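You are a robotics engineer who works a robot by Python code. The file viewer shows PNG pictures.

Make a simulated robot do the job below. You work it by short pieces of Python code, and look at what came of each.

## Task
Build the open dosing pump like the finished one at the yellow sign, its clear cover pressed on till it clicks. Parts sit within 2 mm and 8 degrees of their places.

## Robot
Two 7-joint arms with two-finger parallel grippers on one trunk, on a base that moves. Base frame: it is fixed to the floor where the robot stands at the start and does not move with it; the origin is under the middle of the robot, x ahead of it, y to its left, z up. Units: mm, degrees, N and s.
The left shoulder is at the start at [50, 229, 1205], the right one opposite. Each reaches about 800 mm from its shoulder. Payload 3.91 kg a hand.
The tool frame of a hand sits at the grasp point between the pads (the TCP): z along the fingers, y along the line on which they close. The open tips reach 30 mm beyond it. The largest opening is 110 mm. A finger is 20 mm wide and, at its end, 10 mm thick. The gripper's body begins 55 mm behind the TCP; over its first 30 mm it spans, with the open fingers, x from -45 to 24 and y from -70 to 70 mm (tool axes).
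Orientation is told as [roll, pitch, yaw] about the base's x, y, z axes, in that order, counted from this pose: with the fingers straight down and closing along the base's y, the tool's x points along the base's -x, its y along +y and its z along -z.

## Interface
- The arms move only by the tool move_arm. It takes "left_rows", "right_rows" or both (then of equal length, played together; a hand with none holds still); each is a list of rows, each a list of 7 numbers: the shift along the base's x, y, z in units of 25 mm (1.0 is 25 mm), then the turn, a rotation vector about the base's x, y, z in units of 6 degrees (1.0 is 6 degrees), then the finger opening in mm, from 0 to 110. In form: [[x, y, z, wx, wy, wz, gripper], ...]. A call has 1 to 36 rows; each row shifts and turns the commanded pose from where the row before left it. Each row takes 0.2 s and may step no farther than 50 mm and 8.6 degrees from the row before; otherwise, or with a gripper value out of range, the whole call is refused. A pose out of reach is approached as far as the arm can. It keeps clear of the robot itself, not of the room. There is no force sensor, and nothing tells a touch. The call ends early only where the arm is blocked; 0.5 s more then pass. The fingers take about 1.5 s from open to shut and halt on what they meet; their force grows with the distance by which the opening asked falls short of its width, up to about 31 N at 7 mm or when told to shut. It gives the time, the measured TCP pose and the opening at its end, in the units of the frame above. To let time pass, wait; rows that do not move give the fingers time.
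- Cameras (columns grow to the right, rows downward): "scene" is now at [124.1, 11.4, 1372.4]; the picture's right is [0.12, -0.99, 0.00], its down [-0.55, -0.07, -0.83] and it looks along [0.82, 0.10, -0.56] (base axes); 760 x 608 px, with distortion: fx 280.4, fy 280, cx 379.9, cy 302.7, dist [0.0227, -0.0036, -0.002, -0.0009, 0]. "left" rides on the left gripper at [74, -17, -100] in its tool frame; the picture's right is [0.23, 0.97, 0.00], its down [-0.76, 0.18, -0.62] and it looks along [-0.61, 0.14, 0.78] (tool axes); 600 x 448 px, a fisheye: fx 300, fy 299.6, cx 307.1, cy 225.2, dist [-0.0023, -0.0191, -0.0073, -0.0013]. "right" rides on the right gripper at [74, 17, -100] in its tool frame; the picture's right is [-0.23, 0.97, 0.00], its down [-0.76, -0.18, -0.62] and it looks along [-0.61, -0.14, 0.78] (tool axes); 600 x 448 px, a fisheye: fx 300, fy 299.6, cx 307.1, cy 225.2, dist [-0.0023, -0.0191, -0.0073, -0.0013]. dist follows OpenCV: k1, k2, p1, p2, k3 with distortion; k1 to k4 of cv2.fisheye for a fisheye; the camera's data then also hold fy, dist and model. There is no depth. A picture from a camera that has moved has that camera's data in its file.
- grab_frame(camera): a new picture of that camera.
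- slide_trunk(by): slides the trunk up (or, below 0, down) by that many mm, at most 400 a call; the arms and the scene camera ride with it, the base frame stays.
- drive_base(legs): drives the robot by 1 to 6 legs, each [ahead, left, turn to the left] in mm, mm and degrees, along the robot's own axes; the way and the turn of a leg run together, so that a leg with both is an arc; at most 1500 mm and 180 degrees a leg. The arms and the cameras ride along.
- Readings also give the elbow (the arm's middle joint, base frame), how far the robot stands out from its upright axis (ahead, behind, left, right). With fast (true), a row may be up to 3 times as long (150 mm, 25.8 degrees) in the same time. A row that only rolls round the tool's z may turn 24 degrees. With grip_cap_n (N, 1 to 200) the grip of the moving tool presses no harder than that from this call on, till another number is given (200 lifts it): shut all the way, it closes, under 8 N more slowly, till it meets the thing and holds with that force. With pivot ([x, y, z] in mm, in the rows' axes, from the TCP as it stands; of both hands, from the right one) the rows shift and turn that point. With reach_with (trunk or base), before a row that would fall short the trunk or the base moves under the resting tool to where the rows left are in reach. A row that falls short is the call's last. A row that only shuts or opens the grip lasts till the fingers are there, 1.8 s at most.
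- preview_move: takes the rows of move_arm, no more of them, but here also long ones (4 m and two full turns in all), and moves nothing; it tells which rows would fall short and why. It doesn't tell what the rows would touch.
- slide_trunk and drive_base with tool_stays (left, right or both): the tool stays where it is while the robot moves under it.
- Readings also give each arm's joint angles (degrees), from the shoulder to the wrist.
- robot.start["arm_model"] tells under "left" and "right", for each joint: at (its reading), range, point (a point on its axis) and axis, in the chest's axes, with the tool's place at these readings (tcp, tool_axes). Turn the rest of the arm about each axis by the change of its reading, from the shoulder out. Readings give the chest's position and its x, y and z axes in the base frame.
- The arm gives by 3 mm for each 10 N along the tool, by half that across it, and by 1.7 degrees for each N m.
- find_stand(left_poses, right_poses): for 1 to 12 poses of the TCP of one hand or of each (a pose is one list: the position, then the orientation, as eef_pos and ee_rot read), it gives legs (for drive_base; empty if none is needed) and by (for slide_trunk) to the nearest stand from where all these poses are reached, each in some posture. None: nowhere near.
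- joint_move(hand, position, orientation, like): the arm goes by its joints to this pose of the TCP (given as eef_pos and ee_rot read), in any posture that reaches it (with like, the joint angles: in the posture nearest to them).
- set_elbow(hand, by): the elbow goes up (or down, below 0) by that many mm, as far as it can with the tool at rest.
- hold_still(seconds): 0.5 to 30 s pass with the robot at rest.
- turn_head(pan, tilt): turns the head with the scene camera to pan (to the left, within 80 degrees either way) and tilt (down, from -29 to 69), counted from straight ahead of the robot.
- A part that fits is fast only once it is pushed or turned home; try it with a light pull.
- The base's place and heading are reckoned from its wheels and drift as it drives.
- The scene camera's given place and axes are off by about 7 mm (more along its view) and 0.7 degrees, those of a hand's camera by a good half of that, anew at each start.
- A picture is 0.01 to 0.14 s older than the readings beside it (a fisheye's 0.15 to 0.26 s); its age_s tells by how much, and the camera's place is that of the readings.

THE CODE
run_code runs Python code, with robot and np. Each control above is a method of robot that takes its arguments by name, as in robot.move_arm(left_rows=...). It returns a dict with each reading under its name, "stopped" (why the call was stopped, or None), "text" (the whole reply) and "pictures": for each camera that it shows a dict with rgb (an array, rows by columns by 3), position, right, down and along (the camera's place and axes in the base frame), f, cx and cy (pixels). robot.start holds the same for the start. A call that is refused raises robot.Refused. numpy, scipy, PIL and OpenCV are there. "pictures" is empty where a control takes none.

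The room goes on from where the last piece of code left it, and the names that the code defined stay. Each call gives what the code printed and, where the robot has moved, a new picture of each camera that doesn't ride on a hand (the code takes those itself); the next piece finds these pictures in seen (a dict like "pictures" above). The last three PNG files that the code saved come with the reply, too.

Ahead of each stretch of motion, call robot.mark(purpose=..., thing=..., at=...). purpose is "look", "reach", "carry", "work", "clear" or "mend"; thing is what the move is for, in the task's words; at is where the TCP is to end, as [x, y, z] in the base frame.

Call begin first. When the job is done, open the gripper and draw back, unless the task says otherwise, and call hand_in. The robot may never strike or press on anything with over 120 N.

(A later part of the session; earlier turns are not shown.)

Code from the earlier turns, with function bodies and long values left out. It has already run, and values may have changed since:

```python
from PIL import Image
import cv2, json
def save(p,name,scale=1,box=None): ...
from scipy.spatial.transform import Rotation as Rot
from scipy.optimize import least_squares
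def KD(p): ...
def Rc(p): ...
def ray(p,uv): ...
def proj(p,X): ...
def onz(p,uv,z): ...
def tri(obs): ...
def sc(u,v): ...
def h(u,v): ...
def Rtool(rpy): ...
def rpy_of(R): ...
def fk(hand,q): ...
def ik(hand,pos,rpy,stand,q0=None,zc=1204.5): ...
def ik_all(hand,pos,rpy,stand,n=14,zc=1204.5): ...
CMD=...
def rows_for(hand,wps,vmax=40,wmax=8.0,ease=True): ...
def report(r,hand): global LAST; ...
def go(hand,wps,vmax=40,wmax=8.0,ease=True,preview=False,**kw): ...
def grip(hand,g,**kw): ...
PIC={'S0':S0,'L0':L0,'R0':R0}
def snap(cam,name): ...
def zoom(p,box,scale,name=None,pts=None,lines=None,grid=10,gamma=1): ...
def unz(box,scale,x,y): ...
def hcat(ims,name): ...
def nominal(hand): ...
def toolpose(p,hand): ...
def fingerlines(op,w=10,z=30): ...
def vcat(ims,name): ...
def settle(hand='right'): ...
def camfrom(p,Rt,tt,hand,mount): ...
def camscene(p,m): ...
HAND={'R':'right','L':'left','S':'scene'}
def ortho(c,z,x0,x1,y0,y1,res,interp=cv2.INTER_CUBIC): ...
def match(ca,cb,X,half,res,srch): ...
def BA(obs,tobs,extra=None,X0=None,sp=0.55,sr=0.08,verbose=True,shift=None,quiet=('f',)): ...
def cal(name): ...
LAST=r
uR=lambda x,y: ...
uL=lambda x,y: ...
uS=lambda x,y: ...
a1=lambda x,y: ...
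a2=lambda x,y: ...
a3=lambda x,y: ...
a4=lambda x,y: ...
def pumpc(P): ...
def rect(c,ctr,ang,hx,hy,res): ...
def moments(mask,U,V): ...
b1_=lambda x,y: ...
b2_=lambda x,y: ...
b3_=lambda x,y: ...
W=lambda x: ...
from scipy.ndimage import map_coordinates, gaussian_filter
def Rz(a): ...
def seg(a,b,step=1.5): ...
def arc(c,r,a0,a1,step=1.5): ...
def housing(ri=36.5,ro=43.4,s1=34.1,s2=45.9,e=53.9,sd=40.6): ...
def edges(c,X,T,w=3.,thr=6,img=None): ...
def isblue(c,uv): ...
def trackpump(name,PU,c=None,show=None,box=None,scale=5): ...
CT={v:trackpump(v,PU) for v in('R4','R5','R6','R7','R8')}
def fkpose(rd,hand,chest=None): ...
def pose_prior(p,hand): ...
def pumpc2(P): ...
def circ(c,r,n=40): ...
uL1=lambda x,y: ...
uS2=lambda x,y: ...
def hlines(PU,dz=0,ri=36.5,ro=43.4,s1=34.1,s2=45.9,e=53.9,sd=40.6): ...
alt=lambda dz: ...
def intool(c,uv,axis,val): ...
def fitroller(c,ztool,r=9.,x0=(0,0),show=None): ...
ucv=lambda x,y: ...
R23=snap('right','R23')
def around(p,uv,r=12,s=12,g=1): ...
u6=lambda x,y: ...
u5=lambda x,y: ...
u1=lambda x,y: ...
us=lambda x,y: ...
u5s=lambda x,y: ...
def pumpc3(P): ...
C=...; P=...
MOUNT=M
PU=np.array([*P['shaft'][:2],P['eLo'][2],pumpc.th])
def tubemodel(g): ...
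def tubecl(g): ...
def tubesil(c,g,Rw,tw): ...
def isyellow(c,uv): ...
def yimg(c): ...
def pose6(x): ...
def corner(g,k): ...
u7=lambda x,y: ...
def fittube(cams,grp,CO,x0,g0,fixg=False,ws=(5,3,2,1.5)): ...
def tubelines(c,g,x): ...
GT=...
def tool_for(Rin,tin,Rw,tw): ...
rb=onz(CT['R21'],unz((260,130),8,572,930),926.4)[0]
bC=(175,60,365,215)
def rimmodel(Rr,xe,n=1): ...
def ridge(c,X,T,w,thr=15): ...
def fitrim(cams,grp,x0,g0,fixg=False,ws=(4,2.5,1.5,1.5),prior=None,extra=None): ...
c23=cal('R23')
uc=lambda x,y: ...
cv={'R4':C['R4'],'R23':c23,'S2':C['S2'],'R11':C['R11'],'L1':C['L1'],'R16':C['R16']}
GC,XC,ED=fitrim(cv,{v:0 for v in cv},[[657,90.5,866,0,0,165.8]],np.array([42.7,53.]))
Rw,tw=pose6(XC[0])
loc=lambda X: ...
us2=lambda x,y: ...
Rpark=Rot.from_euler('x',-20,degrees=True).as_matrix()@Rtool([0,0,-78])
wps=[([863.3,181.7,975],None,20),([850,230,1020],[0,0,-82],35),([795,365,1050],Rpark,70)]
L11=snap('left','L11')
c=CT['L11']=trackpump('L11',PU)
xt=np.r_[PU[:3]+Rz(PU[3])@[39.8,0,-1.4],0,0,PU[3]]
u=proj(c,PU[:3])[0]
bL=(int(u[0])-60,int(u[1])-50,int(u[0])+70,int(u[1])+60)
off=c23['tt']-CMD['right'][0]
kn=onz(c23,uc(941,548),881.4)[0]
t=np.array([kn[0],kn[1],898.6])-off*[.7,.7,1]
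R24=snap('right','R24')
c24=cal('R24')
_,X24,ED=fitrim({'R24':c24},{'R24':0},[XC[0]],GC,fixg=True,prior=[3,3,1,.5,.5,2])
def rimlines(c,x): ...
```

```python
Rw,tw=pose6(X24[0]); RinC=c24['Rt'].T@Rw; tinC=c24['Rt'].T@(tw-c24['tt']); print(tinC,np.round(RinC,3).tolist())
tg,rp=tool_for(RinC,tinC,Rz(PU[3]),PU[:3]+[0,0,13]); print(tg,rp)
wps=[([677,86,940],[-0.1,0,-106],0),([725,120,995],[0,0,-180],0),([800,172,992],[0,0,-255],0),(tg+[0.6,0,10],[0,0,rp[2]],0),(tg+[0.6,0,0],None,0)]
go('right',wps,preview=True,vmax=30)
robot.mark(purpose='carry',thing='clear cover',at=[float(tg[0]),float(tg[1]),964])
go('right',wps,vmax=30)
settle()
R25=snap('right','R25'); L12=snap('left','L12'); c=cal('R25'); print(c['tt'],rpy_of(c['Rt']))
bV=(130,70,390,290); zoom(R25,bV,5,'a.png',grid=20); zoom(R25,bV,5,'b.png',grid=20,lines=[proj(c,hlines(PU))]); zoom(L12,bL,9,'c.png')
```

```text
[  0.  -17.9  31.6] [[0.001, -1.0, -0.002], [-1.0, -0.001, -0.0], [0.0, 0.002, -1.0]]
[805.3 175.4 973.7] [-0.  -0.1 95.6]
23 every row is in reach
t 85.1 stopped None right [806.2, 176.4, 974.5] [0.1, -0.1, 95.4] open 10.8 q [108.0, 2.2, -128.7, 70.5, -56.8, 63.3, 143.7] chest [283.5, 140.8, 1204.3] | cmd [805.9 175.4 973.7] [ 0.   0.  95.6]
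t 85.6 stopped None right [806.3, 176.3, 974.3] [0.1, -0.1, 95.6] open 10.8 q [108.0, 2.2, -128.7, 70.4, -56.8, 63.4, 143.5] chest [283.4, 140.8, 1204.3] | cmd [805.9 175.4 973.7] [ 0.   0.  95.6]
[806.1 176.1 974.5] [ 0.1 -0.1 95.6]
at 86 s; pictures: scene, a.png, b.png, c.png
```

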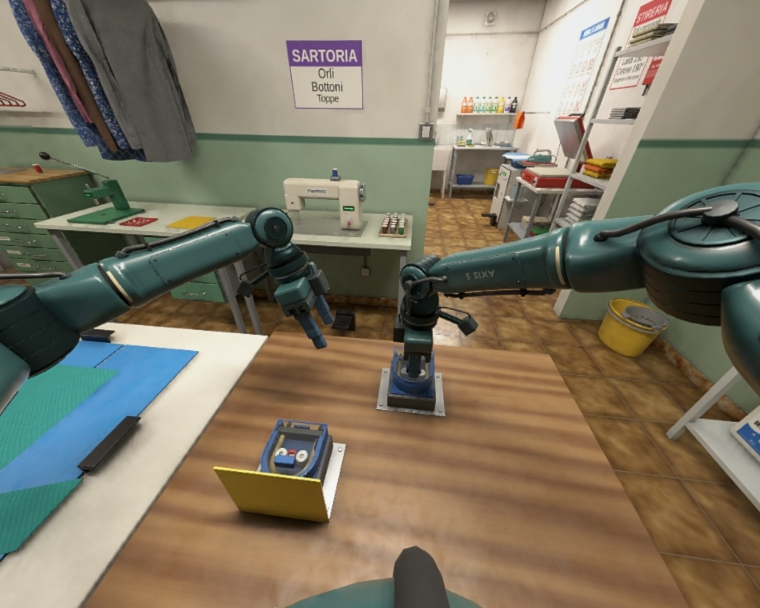

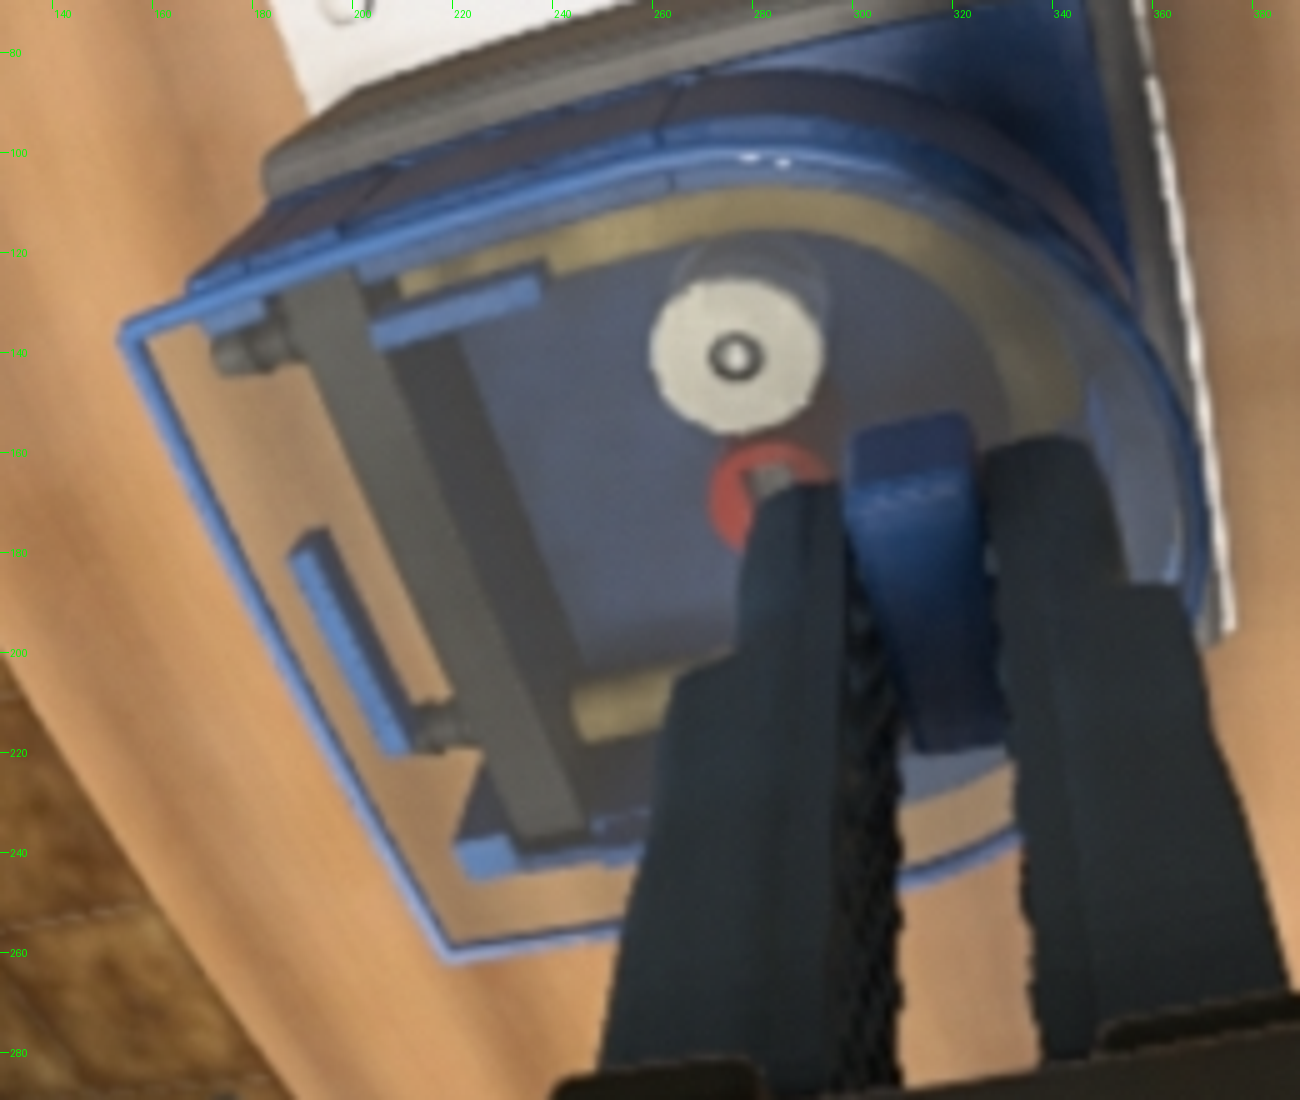

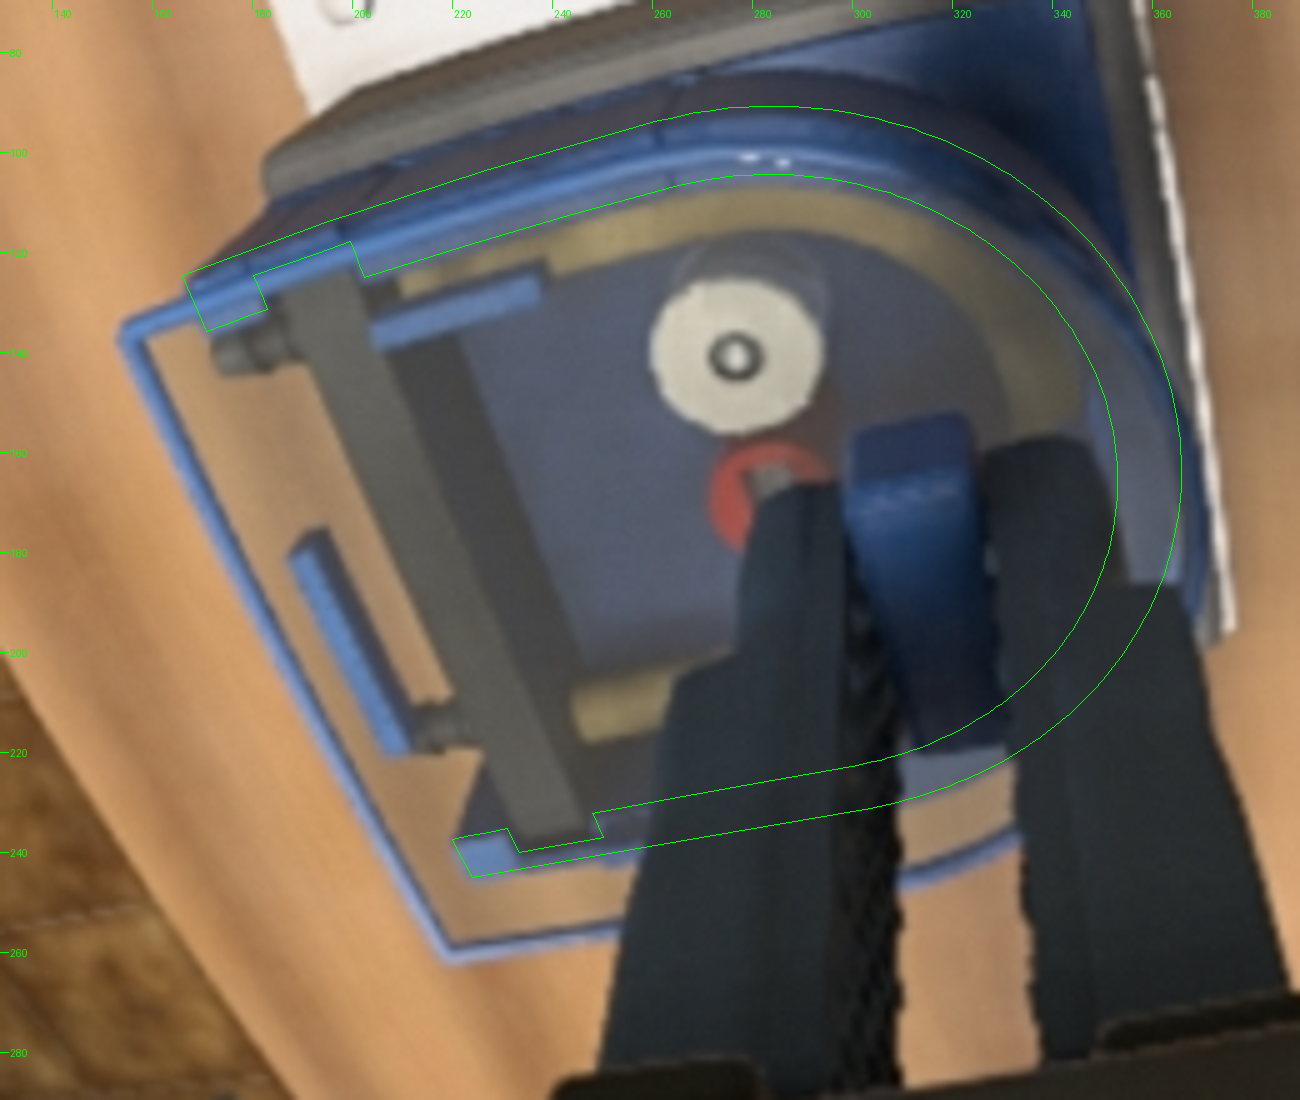

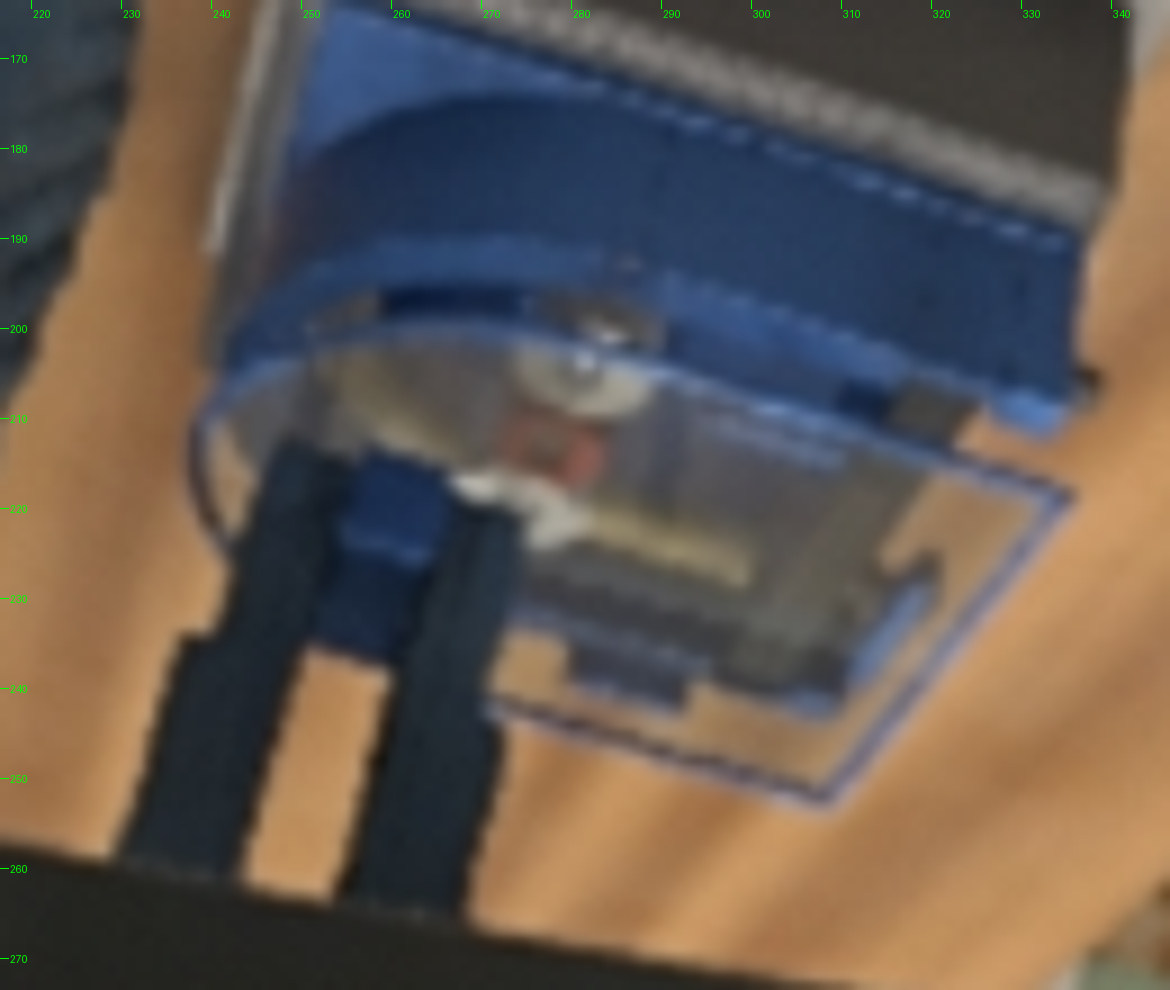

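```python
def trackcov(name,PU,Rin,tin,pts=(),show=None):
    hd=HAND[name[0]]; p=PIC[name]; R0_,t0=pose_prior(p,hd)
    E=housing(); X=E[:,:3]@Rz(PU[3]).T+PU[:3]; T=E[:,3:]@Rz(PU[3]).T
    mk=lambda d:camfrom(p,Rot.from_rotvec(np.radians(d[3:])).as_matrix()@R0_,t0+d[:3],hd,MOUNT[hd]); d=np.zeros(6)
    c=mk(d); rim=rimmodel(*GC)[:,:3]; rim=np.vstack([np.linspace(rim[i],rim[i+1],5) for i in range(len(rim)-1) if np.linalg.norm(rim[i]-rim[i+1])<6]); ur=proj(c,(rim@Rin.T+tin)@c['Rt'].T+c['tt'])
    mask=np.zeros((448,600),np.uint8); cv2.fillPoly(mask,[np.array([(276,163),(297,162),(297,151),(325,149),(350,153),(356,184),(368,184),(392,290),(245,290),(260,203),(274,198)],np.int32)],1)
    fp=lambda d:np.concatenate([(proj(mk(d),X_)[0]-uv)/s for X_,uv,s in pts]) if len(pts) else np.zeros(0)
    d=least_squares(lambda d:np.r_[fp(d),d/[2,2,2,.08,.08,.08]],d).x; c=mk(d); print('points only',np.round(c['tt'],2).tolist(),np.round(fp(d),1))
    for w in(1.5,1.5):
        c=mk(d); q,n,ok=edges(c,X,T,w); u=proj(c,X); ok&=(np.linalg.norm(u[:,None]-ur[None],axis=2).min(1)>4.2)&(mask[u[:,1].astype(int).clip(0,447),u[:,0].astype(int).clip(0,599)]==0)
        f=lambda d:np.r_[((proj(mk(d),X[ok])-q[ok])*n[ok]).sum(1)/.6,fp(d),d/[2,2,2,.08,.08,.08]]
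        s=least_squares(f,d,loss='soft_l1',f_scale=.7); d=s.x
    c=mk(d); print(name,'tool',np.round(c['tt'],2).tolist(),np.round(rpy_of(c['Rt']),2).tolist(),'n',ok.sum(),'cmd',p['cmd'][0])
    if show: zoom(p,bV,5,show,pts=q[ok][::2],grid=20,lines=[proj(c,hlines(PU))])
    return c
uv_=lambda x,y:unz(bV,5,x,y)
pts=[(rb,uv_(736,357),.3),(P['eRi'],uv_(206,337),.7),(P['s2Ri'],uv_(267,317),.7),(P['s1Ri'],uv_(362,283),.7),(P['cRi'],uv_(674,190),.6),(P['cRo'],uv_(657,127),.6),(P['eRo'],uv_(186,281),.7),(P['eLo'],uv_(474,881),.6),(P['eLi'],uv_(455,841),.6)]
c=CT['R25']=trackcov('R25',PU,RinC,tinC,pts,'a.png')
def tox(Rw,tw): return np.r_[tw,Rot.from_matrix(Rw).as_euler('xyz',degrees=True)]
x25=tox(c['Rt']@RinC,c['tt']+c['Rt']@tinC); print('by hand',np.round(x25,2).tolist(),'pump',np.round(PU,2).tolist())
cl=dict(CT['L11']); cl['rgb']=L12['rgb']
_,X25,ED=fitrim({'R':c,'L':cl},{'R':0,'L':0},[x25],GC,fixg=True,ws=(2,1.5))
zoom(L12,bL,9,'c.png',lines=rimlines(cl,x25))
print('bar',[Rz(PU[3]).T@(X-PU[:3]) for X in onz(c,[uv_(285,292),uv_(355,268),uv_(527,842),uv_(590,830)],927.7)])
```

```text
points only [805.63, 175.38, 974.83] [ 0.5 -0.7  0.4 -0.2  0.4 -0.4  0.2  0.2  0.6  1.  -0.4  0.8 -1.2 -0.1
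 -0.5 -0.2 -0.9  0.2]
R25 tool [805.73, 175.08, 974.34] [0.1, -0.16, 95.84] n 164 cmd [805.9 175.4 973.7]
by hand [823.52, 176.95, 942.7, 0.07, 0.13, 5.78] pump [823.19, 177.17, 929.1, 5.55]
g [43.45, 53.77] [0.02, 0.02] {'R': 59, 'L': 44} med 0.15
pose [823.42, 177.17, 942.11, 0.04, -0.51, 5.69] [0.12, 0.19, 0.23, 0.28, 0.3, 0.23]
bar [array([ 43.5, -38.2,  -1.4]), array([ 35. , -38.2,  -1.4]), array([44.3, 39.4, -1.4]), array([35.4, 39.3, -1.4])]
at 86 s; pictures: a.png, c.png
```

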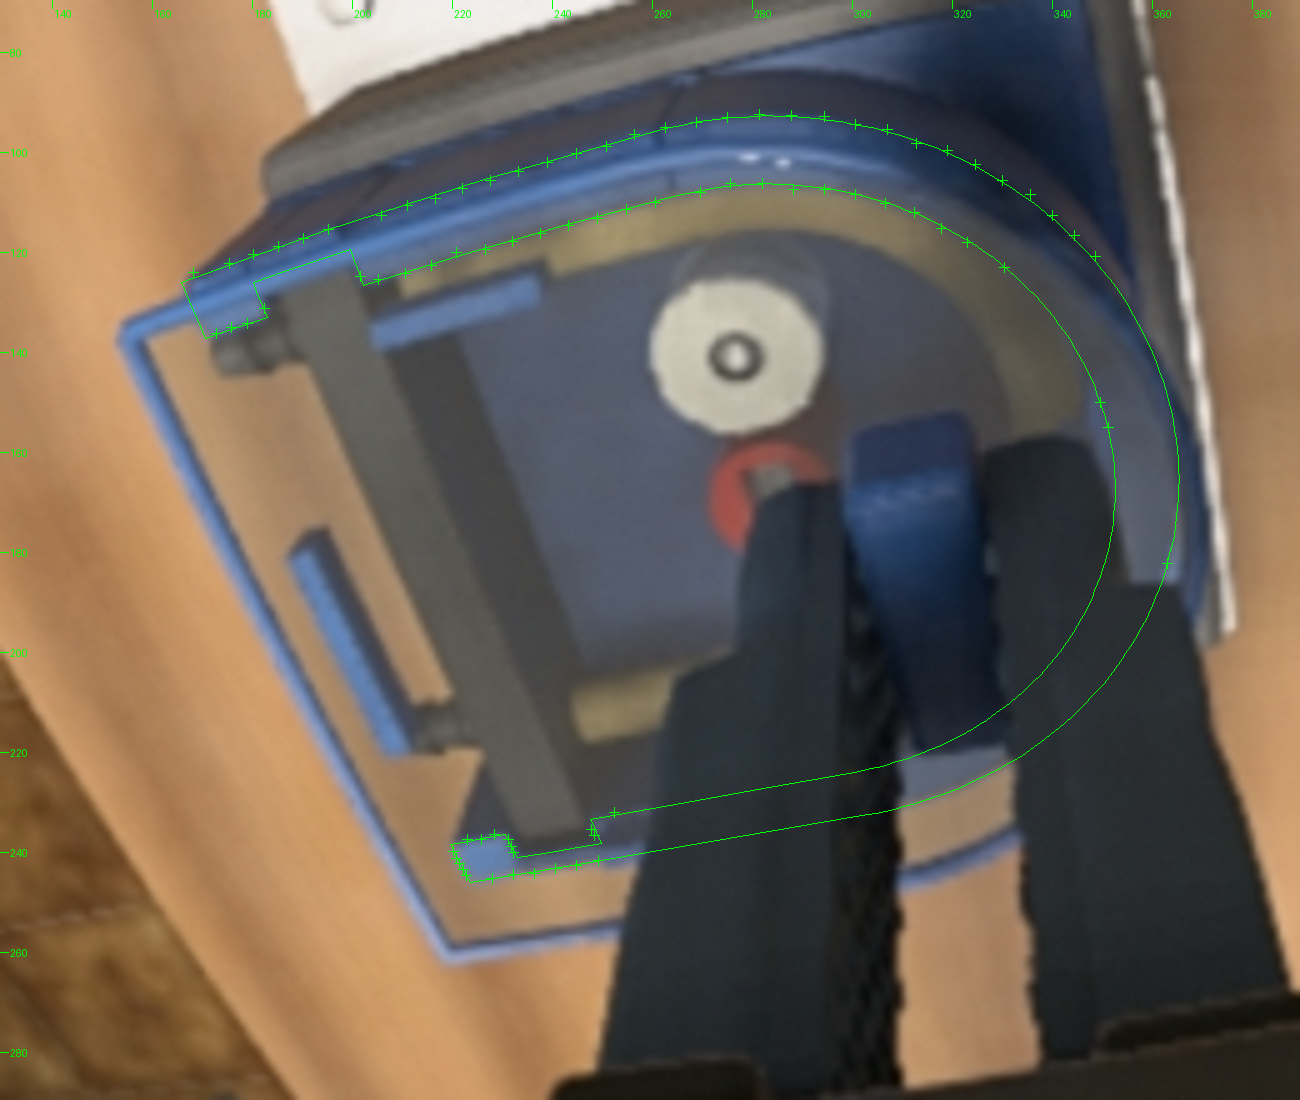

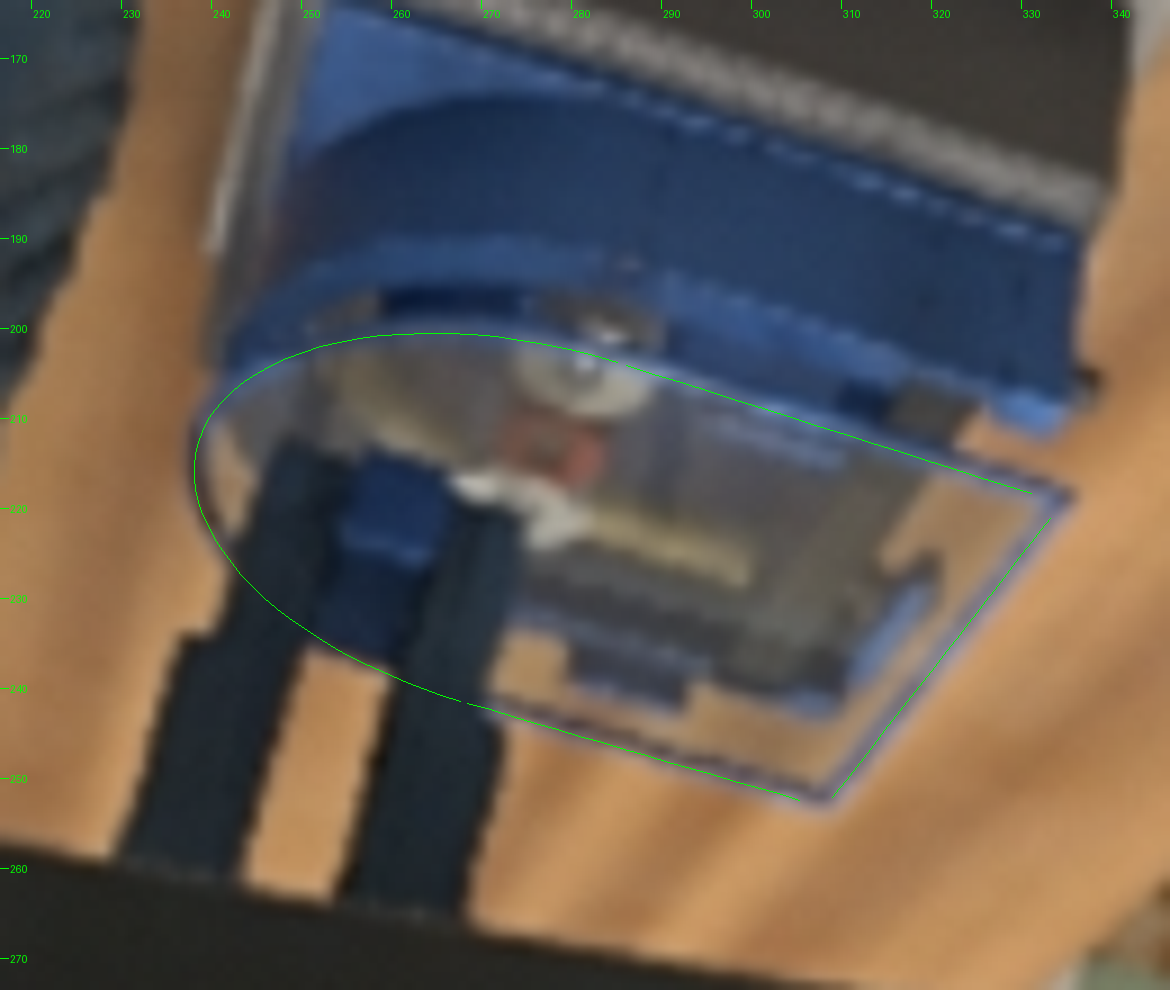

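```python
def covcheck(n,draw=True):
    Rp=snap('right','R%d'%n); Lp=snap('left','L%d'%n); c=cal('R%d'%n)
    x=tox(c['Rt']@RinC,c['tt']+c['Rt']@tinC); print('by hand readings',np.round(x,2).tolist(),'fk',fkpose(LAST,'right')[0])
    cl=dict(CT['L11']); cl['rgb']=Lp['rgb']
    _,X,ED=fitrim({'L':cl},{'L':0},[np.r_[PU[:2],x[2],0,0,PU[3]]],GC,fixg=True,ws=(2.5,1.5,1.5),prior=[.4,.4,5,3,3,.3])
    if draw:
        zoom(Rp,bV,5,'a.png',grid=20,lines=rimlines(c,x)); zoom(Lp,bL,9,'c.png',pts=ED['L'][0][ED['L'][2]])
    return c,cl,X[0]
robot.mark(purpose='work',thing='clear cover',at=[805.5,175.2,963.5])
p0=CMD['right'][0]+[-0.1,0.1,0]
go('right',[([p0[0],p0[1],961.5],[0,0,95.45],0)],vmax=2.5,ease=False)
settle()
c26,cl26,x26=covcheck(26)
```

```text
t 86.8 stopped None right [805.3, 175.5, 963.2] [-0.1, -0.2, 95.3] open 10.8 q [107.0, 2.1, -129.2, 70.3, -57.4, 62.2, 144.0] chest [283.9, 140.7, 1203.9] | cmd [805.8 175.5 961.5] [ 0.   0.  95.5]
t 87.3 stopped None right [805.7, 176.2, 964.1] [0.0, -0.1, 95.3] open 10.8 q [106.9, 2.0, -129.3, 70.3, -57.4, 62.2, 144.1] chest [284.0, 140.8, 1203.8] | cmd [805.8 175.5 961.5] [ 0.   0.  95.5]
by hand readings [823.79, 177.02, 931.78, 0.02, 0.03, 5.24] fk [806.3 175.4 962. ]
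g [43.45, 53.77] [0.02, 0.02] {'L': 28} med 0.25
pose [823.29, 177.19, 930.0, 2.59, -0.87, 5.66] [0.38, 0.4, 0.63, 0.9, 0.63, 0.34]
at 87 s; pictures: scene, a.png, c.png
```

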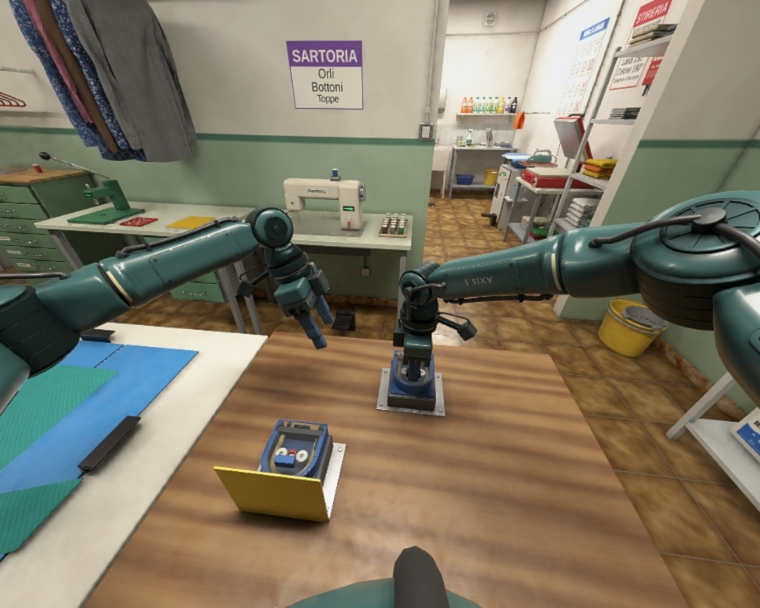

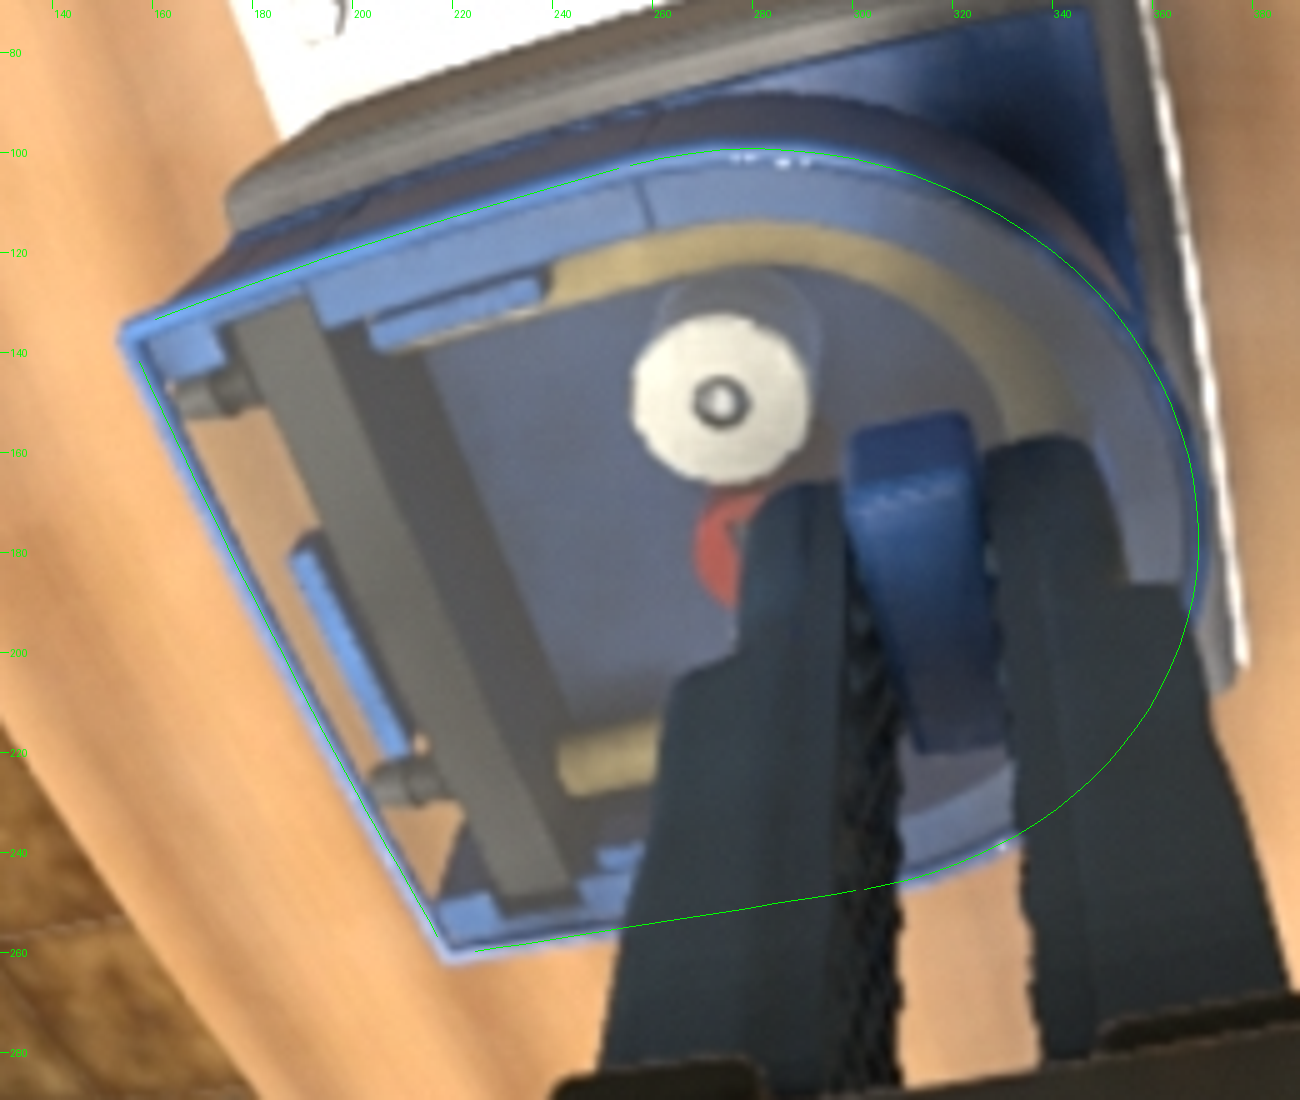

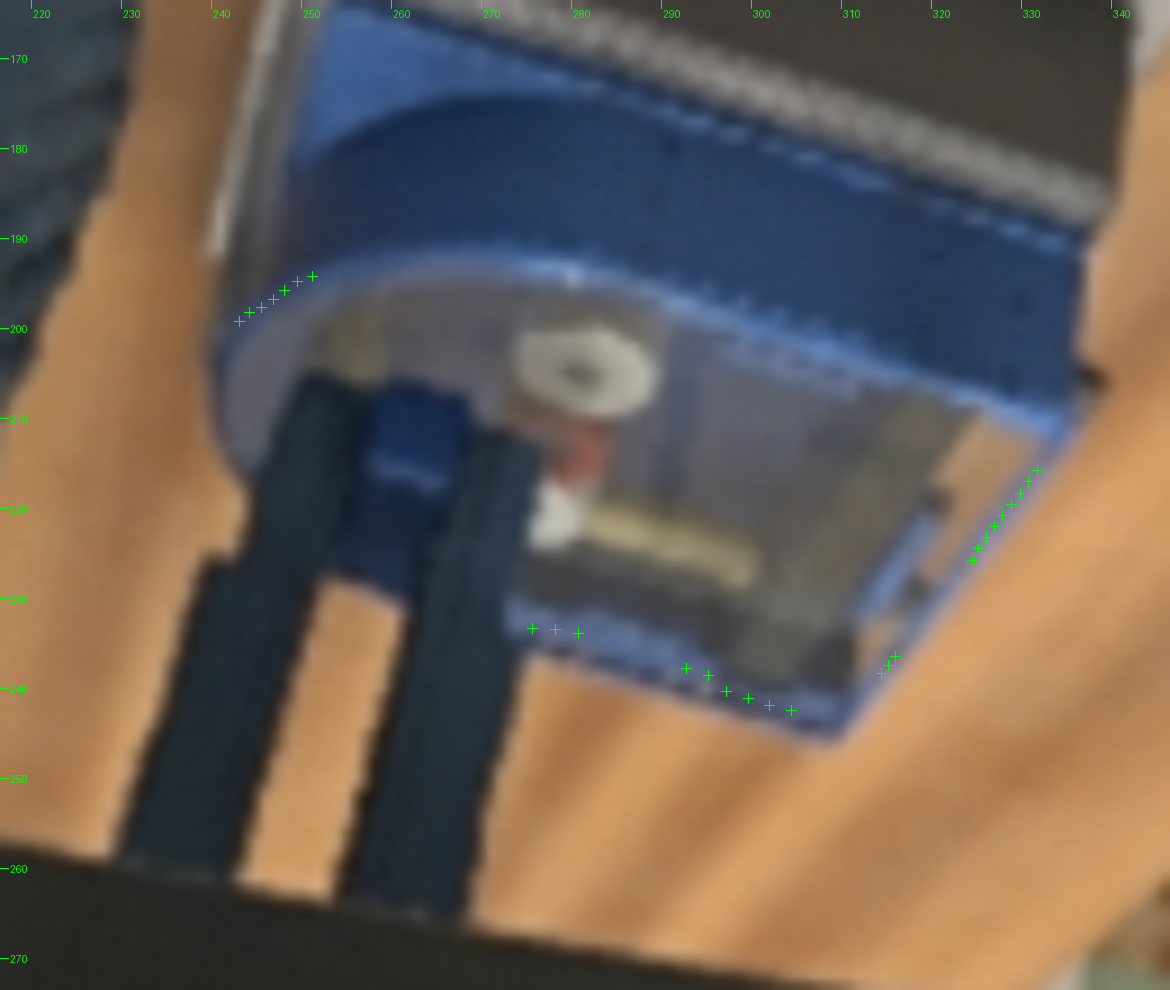

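```python
def shift(pa,pb,ctr,r=14):
    g=lambda p:gaussian_filter(np.log(p['rgb'].astype(np.float32).mean(2)+8),.8)
    A,Bm=g(pa),g(pb); x,y=int(ctr[0]),int(ctr[1]); Y,X=np.mgrid[y-r:y+r+1,x-r:x+r+1]; a=A[Y,X]
    def f(d): return (d[2]*map_coordinates(Bm,[Y+d[1],X+d[0]],order=3)+d[3]-a).ravel()
    return least_squares(f,[0,0,1,0],diff_step=None,x_scale=[1,1,.1,.1],jac=lambda d:np.stack([(f(d+e)-f(d-e))/2/e.sum() for e in np.diag([.02,.02,.01,.01])],1)).x[:2]
def rel(n,m=26):
    a,b=PIC['R%d'%m],PIC['R%d'%n]; la,lb=PIC['L%d'%m],PIC['L%d'%n]
    print('right cam: roller',np.round(shift(a,b,(274,150),20),2).tolist(),'motor corner',np.round(shift(a,b,(178,107),10),2).tolist(),'knob',np.round(shift(a,b,(312,160),9),2).tolist())
    print('left cam: knob',np.round(shift(la,lb,(263,213),6),2).tolist(),'rear rib/rim',np.round(shift(la,lb,(322,230),6),2).tolist(),'plate',np.round(shift(la,lb,(262,124),10),2).tolist())
robot.mark(purpose='work',thing='clear cover',at=[805.5,175.2,962.5])
go('right',[([p0[0],p0[1],952.5],None,0)],vmax=2.5,ease=False)
settle()
c27,cl27,x27=covcheck(27); rel(27)
```

```text
t 88.2 stopped None right [805.7, 176.2, 964.1] [-0.1, -0.1, 95.3] open 10.8 q [106.7, 1.9, -129.2, 69.9, -57.5, 62.3, 143.9] chest [281.6, 139.9, 1205.0] | cmd [805.8 175.5 952.5] [ 0.   0.  95.5]
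t 88.7 stopped None right [805.7, 176.2, 964.1] [-0.1, -0.1, 95.3] open 10.8 q [106.7, 1.9, -129.2, 69.9, -57.5, 62.3, 144.0] chest [281.6, 139.8, 1204.8] | cmd [805.8 175.5 952.5] [ 0.   0.  95.5]
by hand readings [823.56, 176.88, 932.34, 0.03, -0.08, 5.23] fk [805.5 175.  963.5]
g [43.45, 53.77] [0.02, 0.02] {'L': 20} med 0.1
pose [823.29, 177.19, 932.15, 0.07, -1.01, 5.53] [0.38, 0.4, 1.03, 1.68, 0.63, 0.29]
right cam: roller [0.01, 0.02] motor corner [0.07, -0.02] knob [0.35, -0.01]
left cam: knob [0.92, -0.41] rear rib/rim [0.72, 0.15] plate [0.78, -0.08]
at 89 s; pictures: scene, a.png, c.png
```

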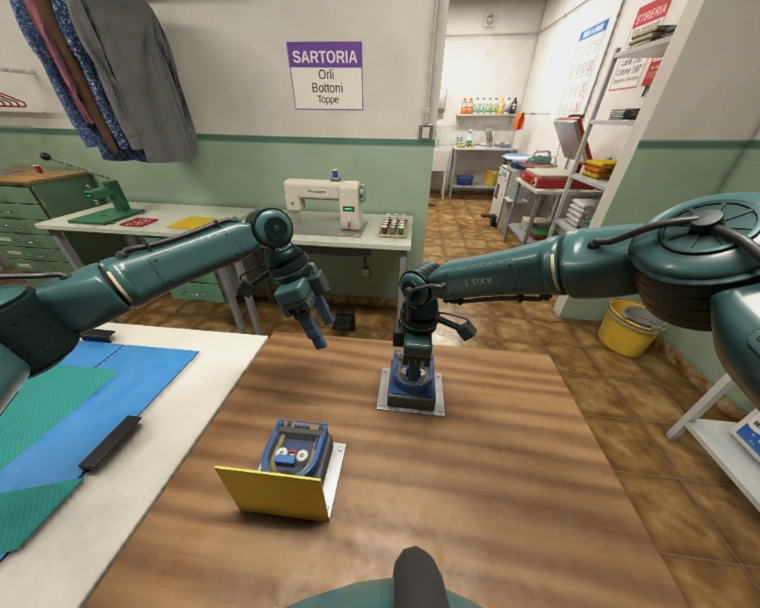

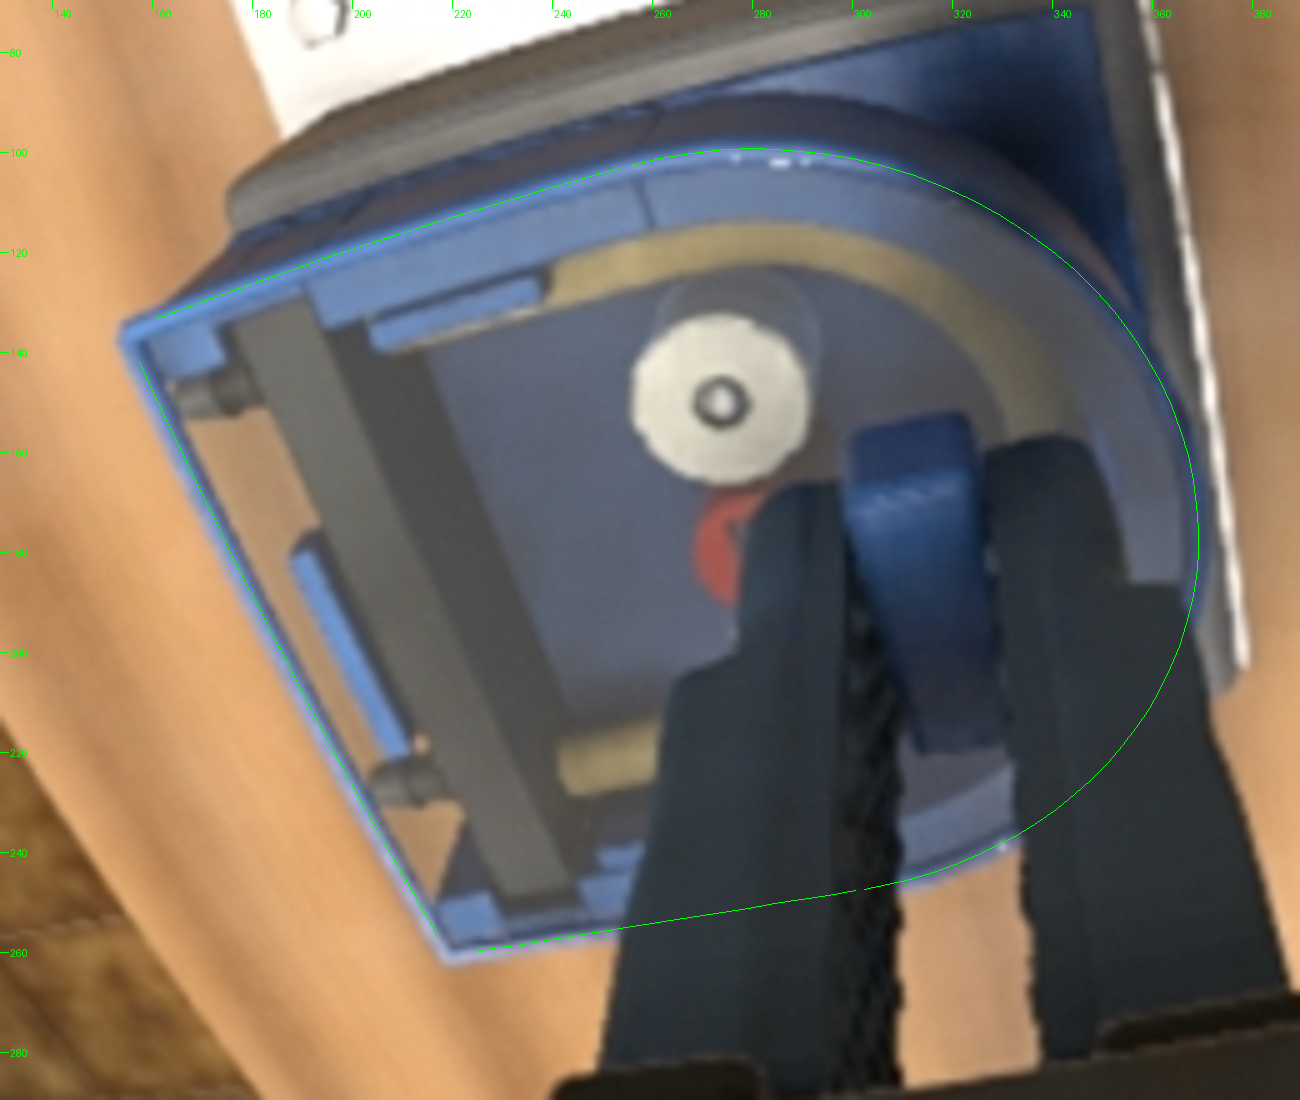

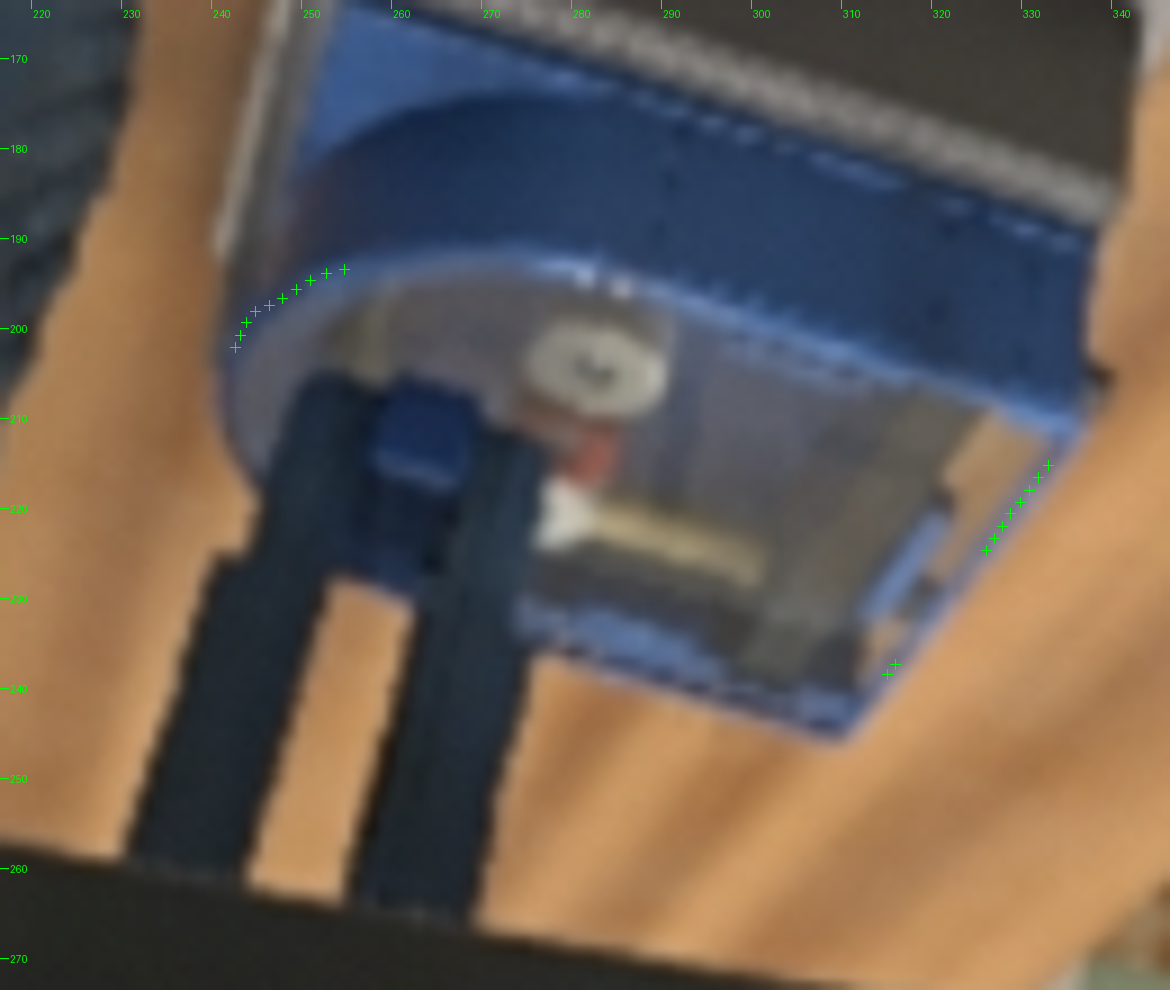

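```python
robot.mark(purpose='work',thing='clear cover',at=[805.5,175.2,965.2])
go('right',[([p0[0],p0[1],965.2],None,0)],vmax=3.3,ease=False)
settle()
c28,cl28,x28=covcheck(28); rel(28)
```

```text
t 89.7 stopped None right [805.8, 176.2, 964.1] [0.2, -0.1, 95.4] open 10.8 q [107.0, 2.0, -129.2, 70.4, -57.4, 62.3, 144.2] chest [283.8, 141.3, 1204.6] | cmd [805.8 175.5 965.2] [ 0.   0.  95.5]
t 90.2 stopped None right [805.8, 176.2, 964.2] [0.2, -0.1, 95.4] open 10.8 q [106.9, 2.0, -129.2, 70.3, -57.4, 62.3, 144.1] chest [283.7, 141.2, 1204.8] | cmd [805.8 175.5 965.2] [ 0.   0.  95.5]
by hand readings [823.39, 177.18, 932.36, 0.02, 0.17, 5.29] fk [805.5 176.1 963. ]
g [43.45, 53.77] [0.02, 0.02] {'L': 33} med 0.23
pose [823.0, 177.17, 929.2, 2.46, -1.15, 5.65] [0.35, 0.4, 0.62, 0.85, 0.61, 0.33]
right cam: roller [-0.03, 0.05] motor corner [-0.25, 0.17] knob [0.22, 0.04]
left cam: knob [-0.61, -0.44] rear rib/rim [-0.42, -0.14] plate [-0.39, -0.38]
at 90 s; pictures: scene, a.png, c.png
```

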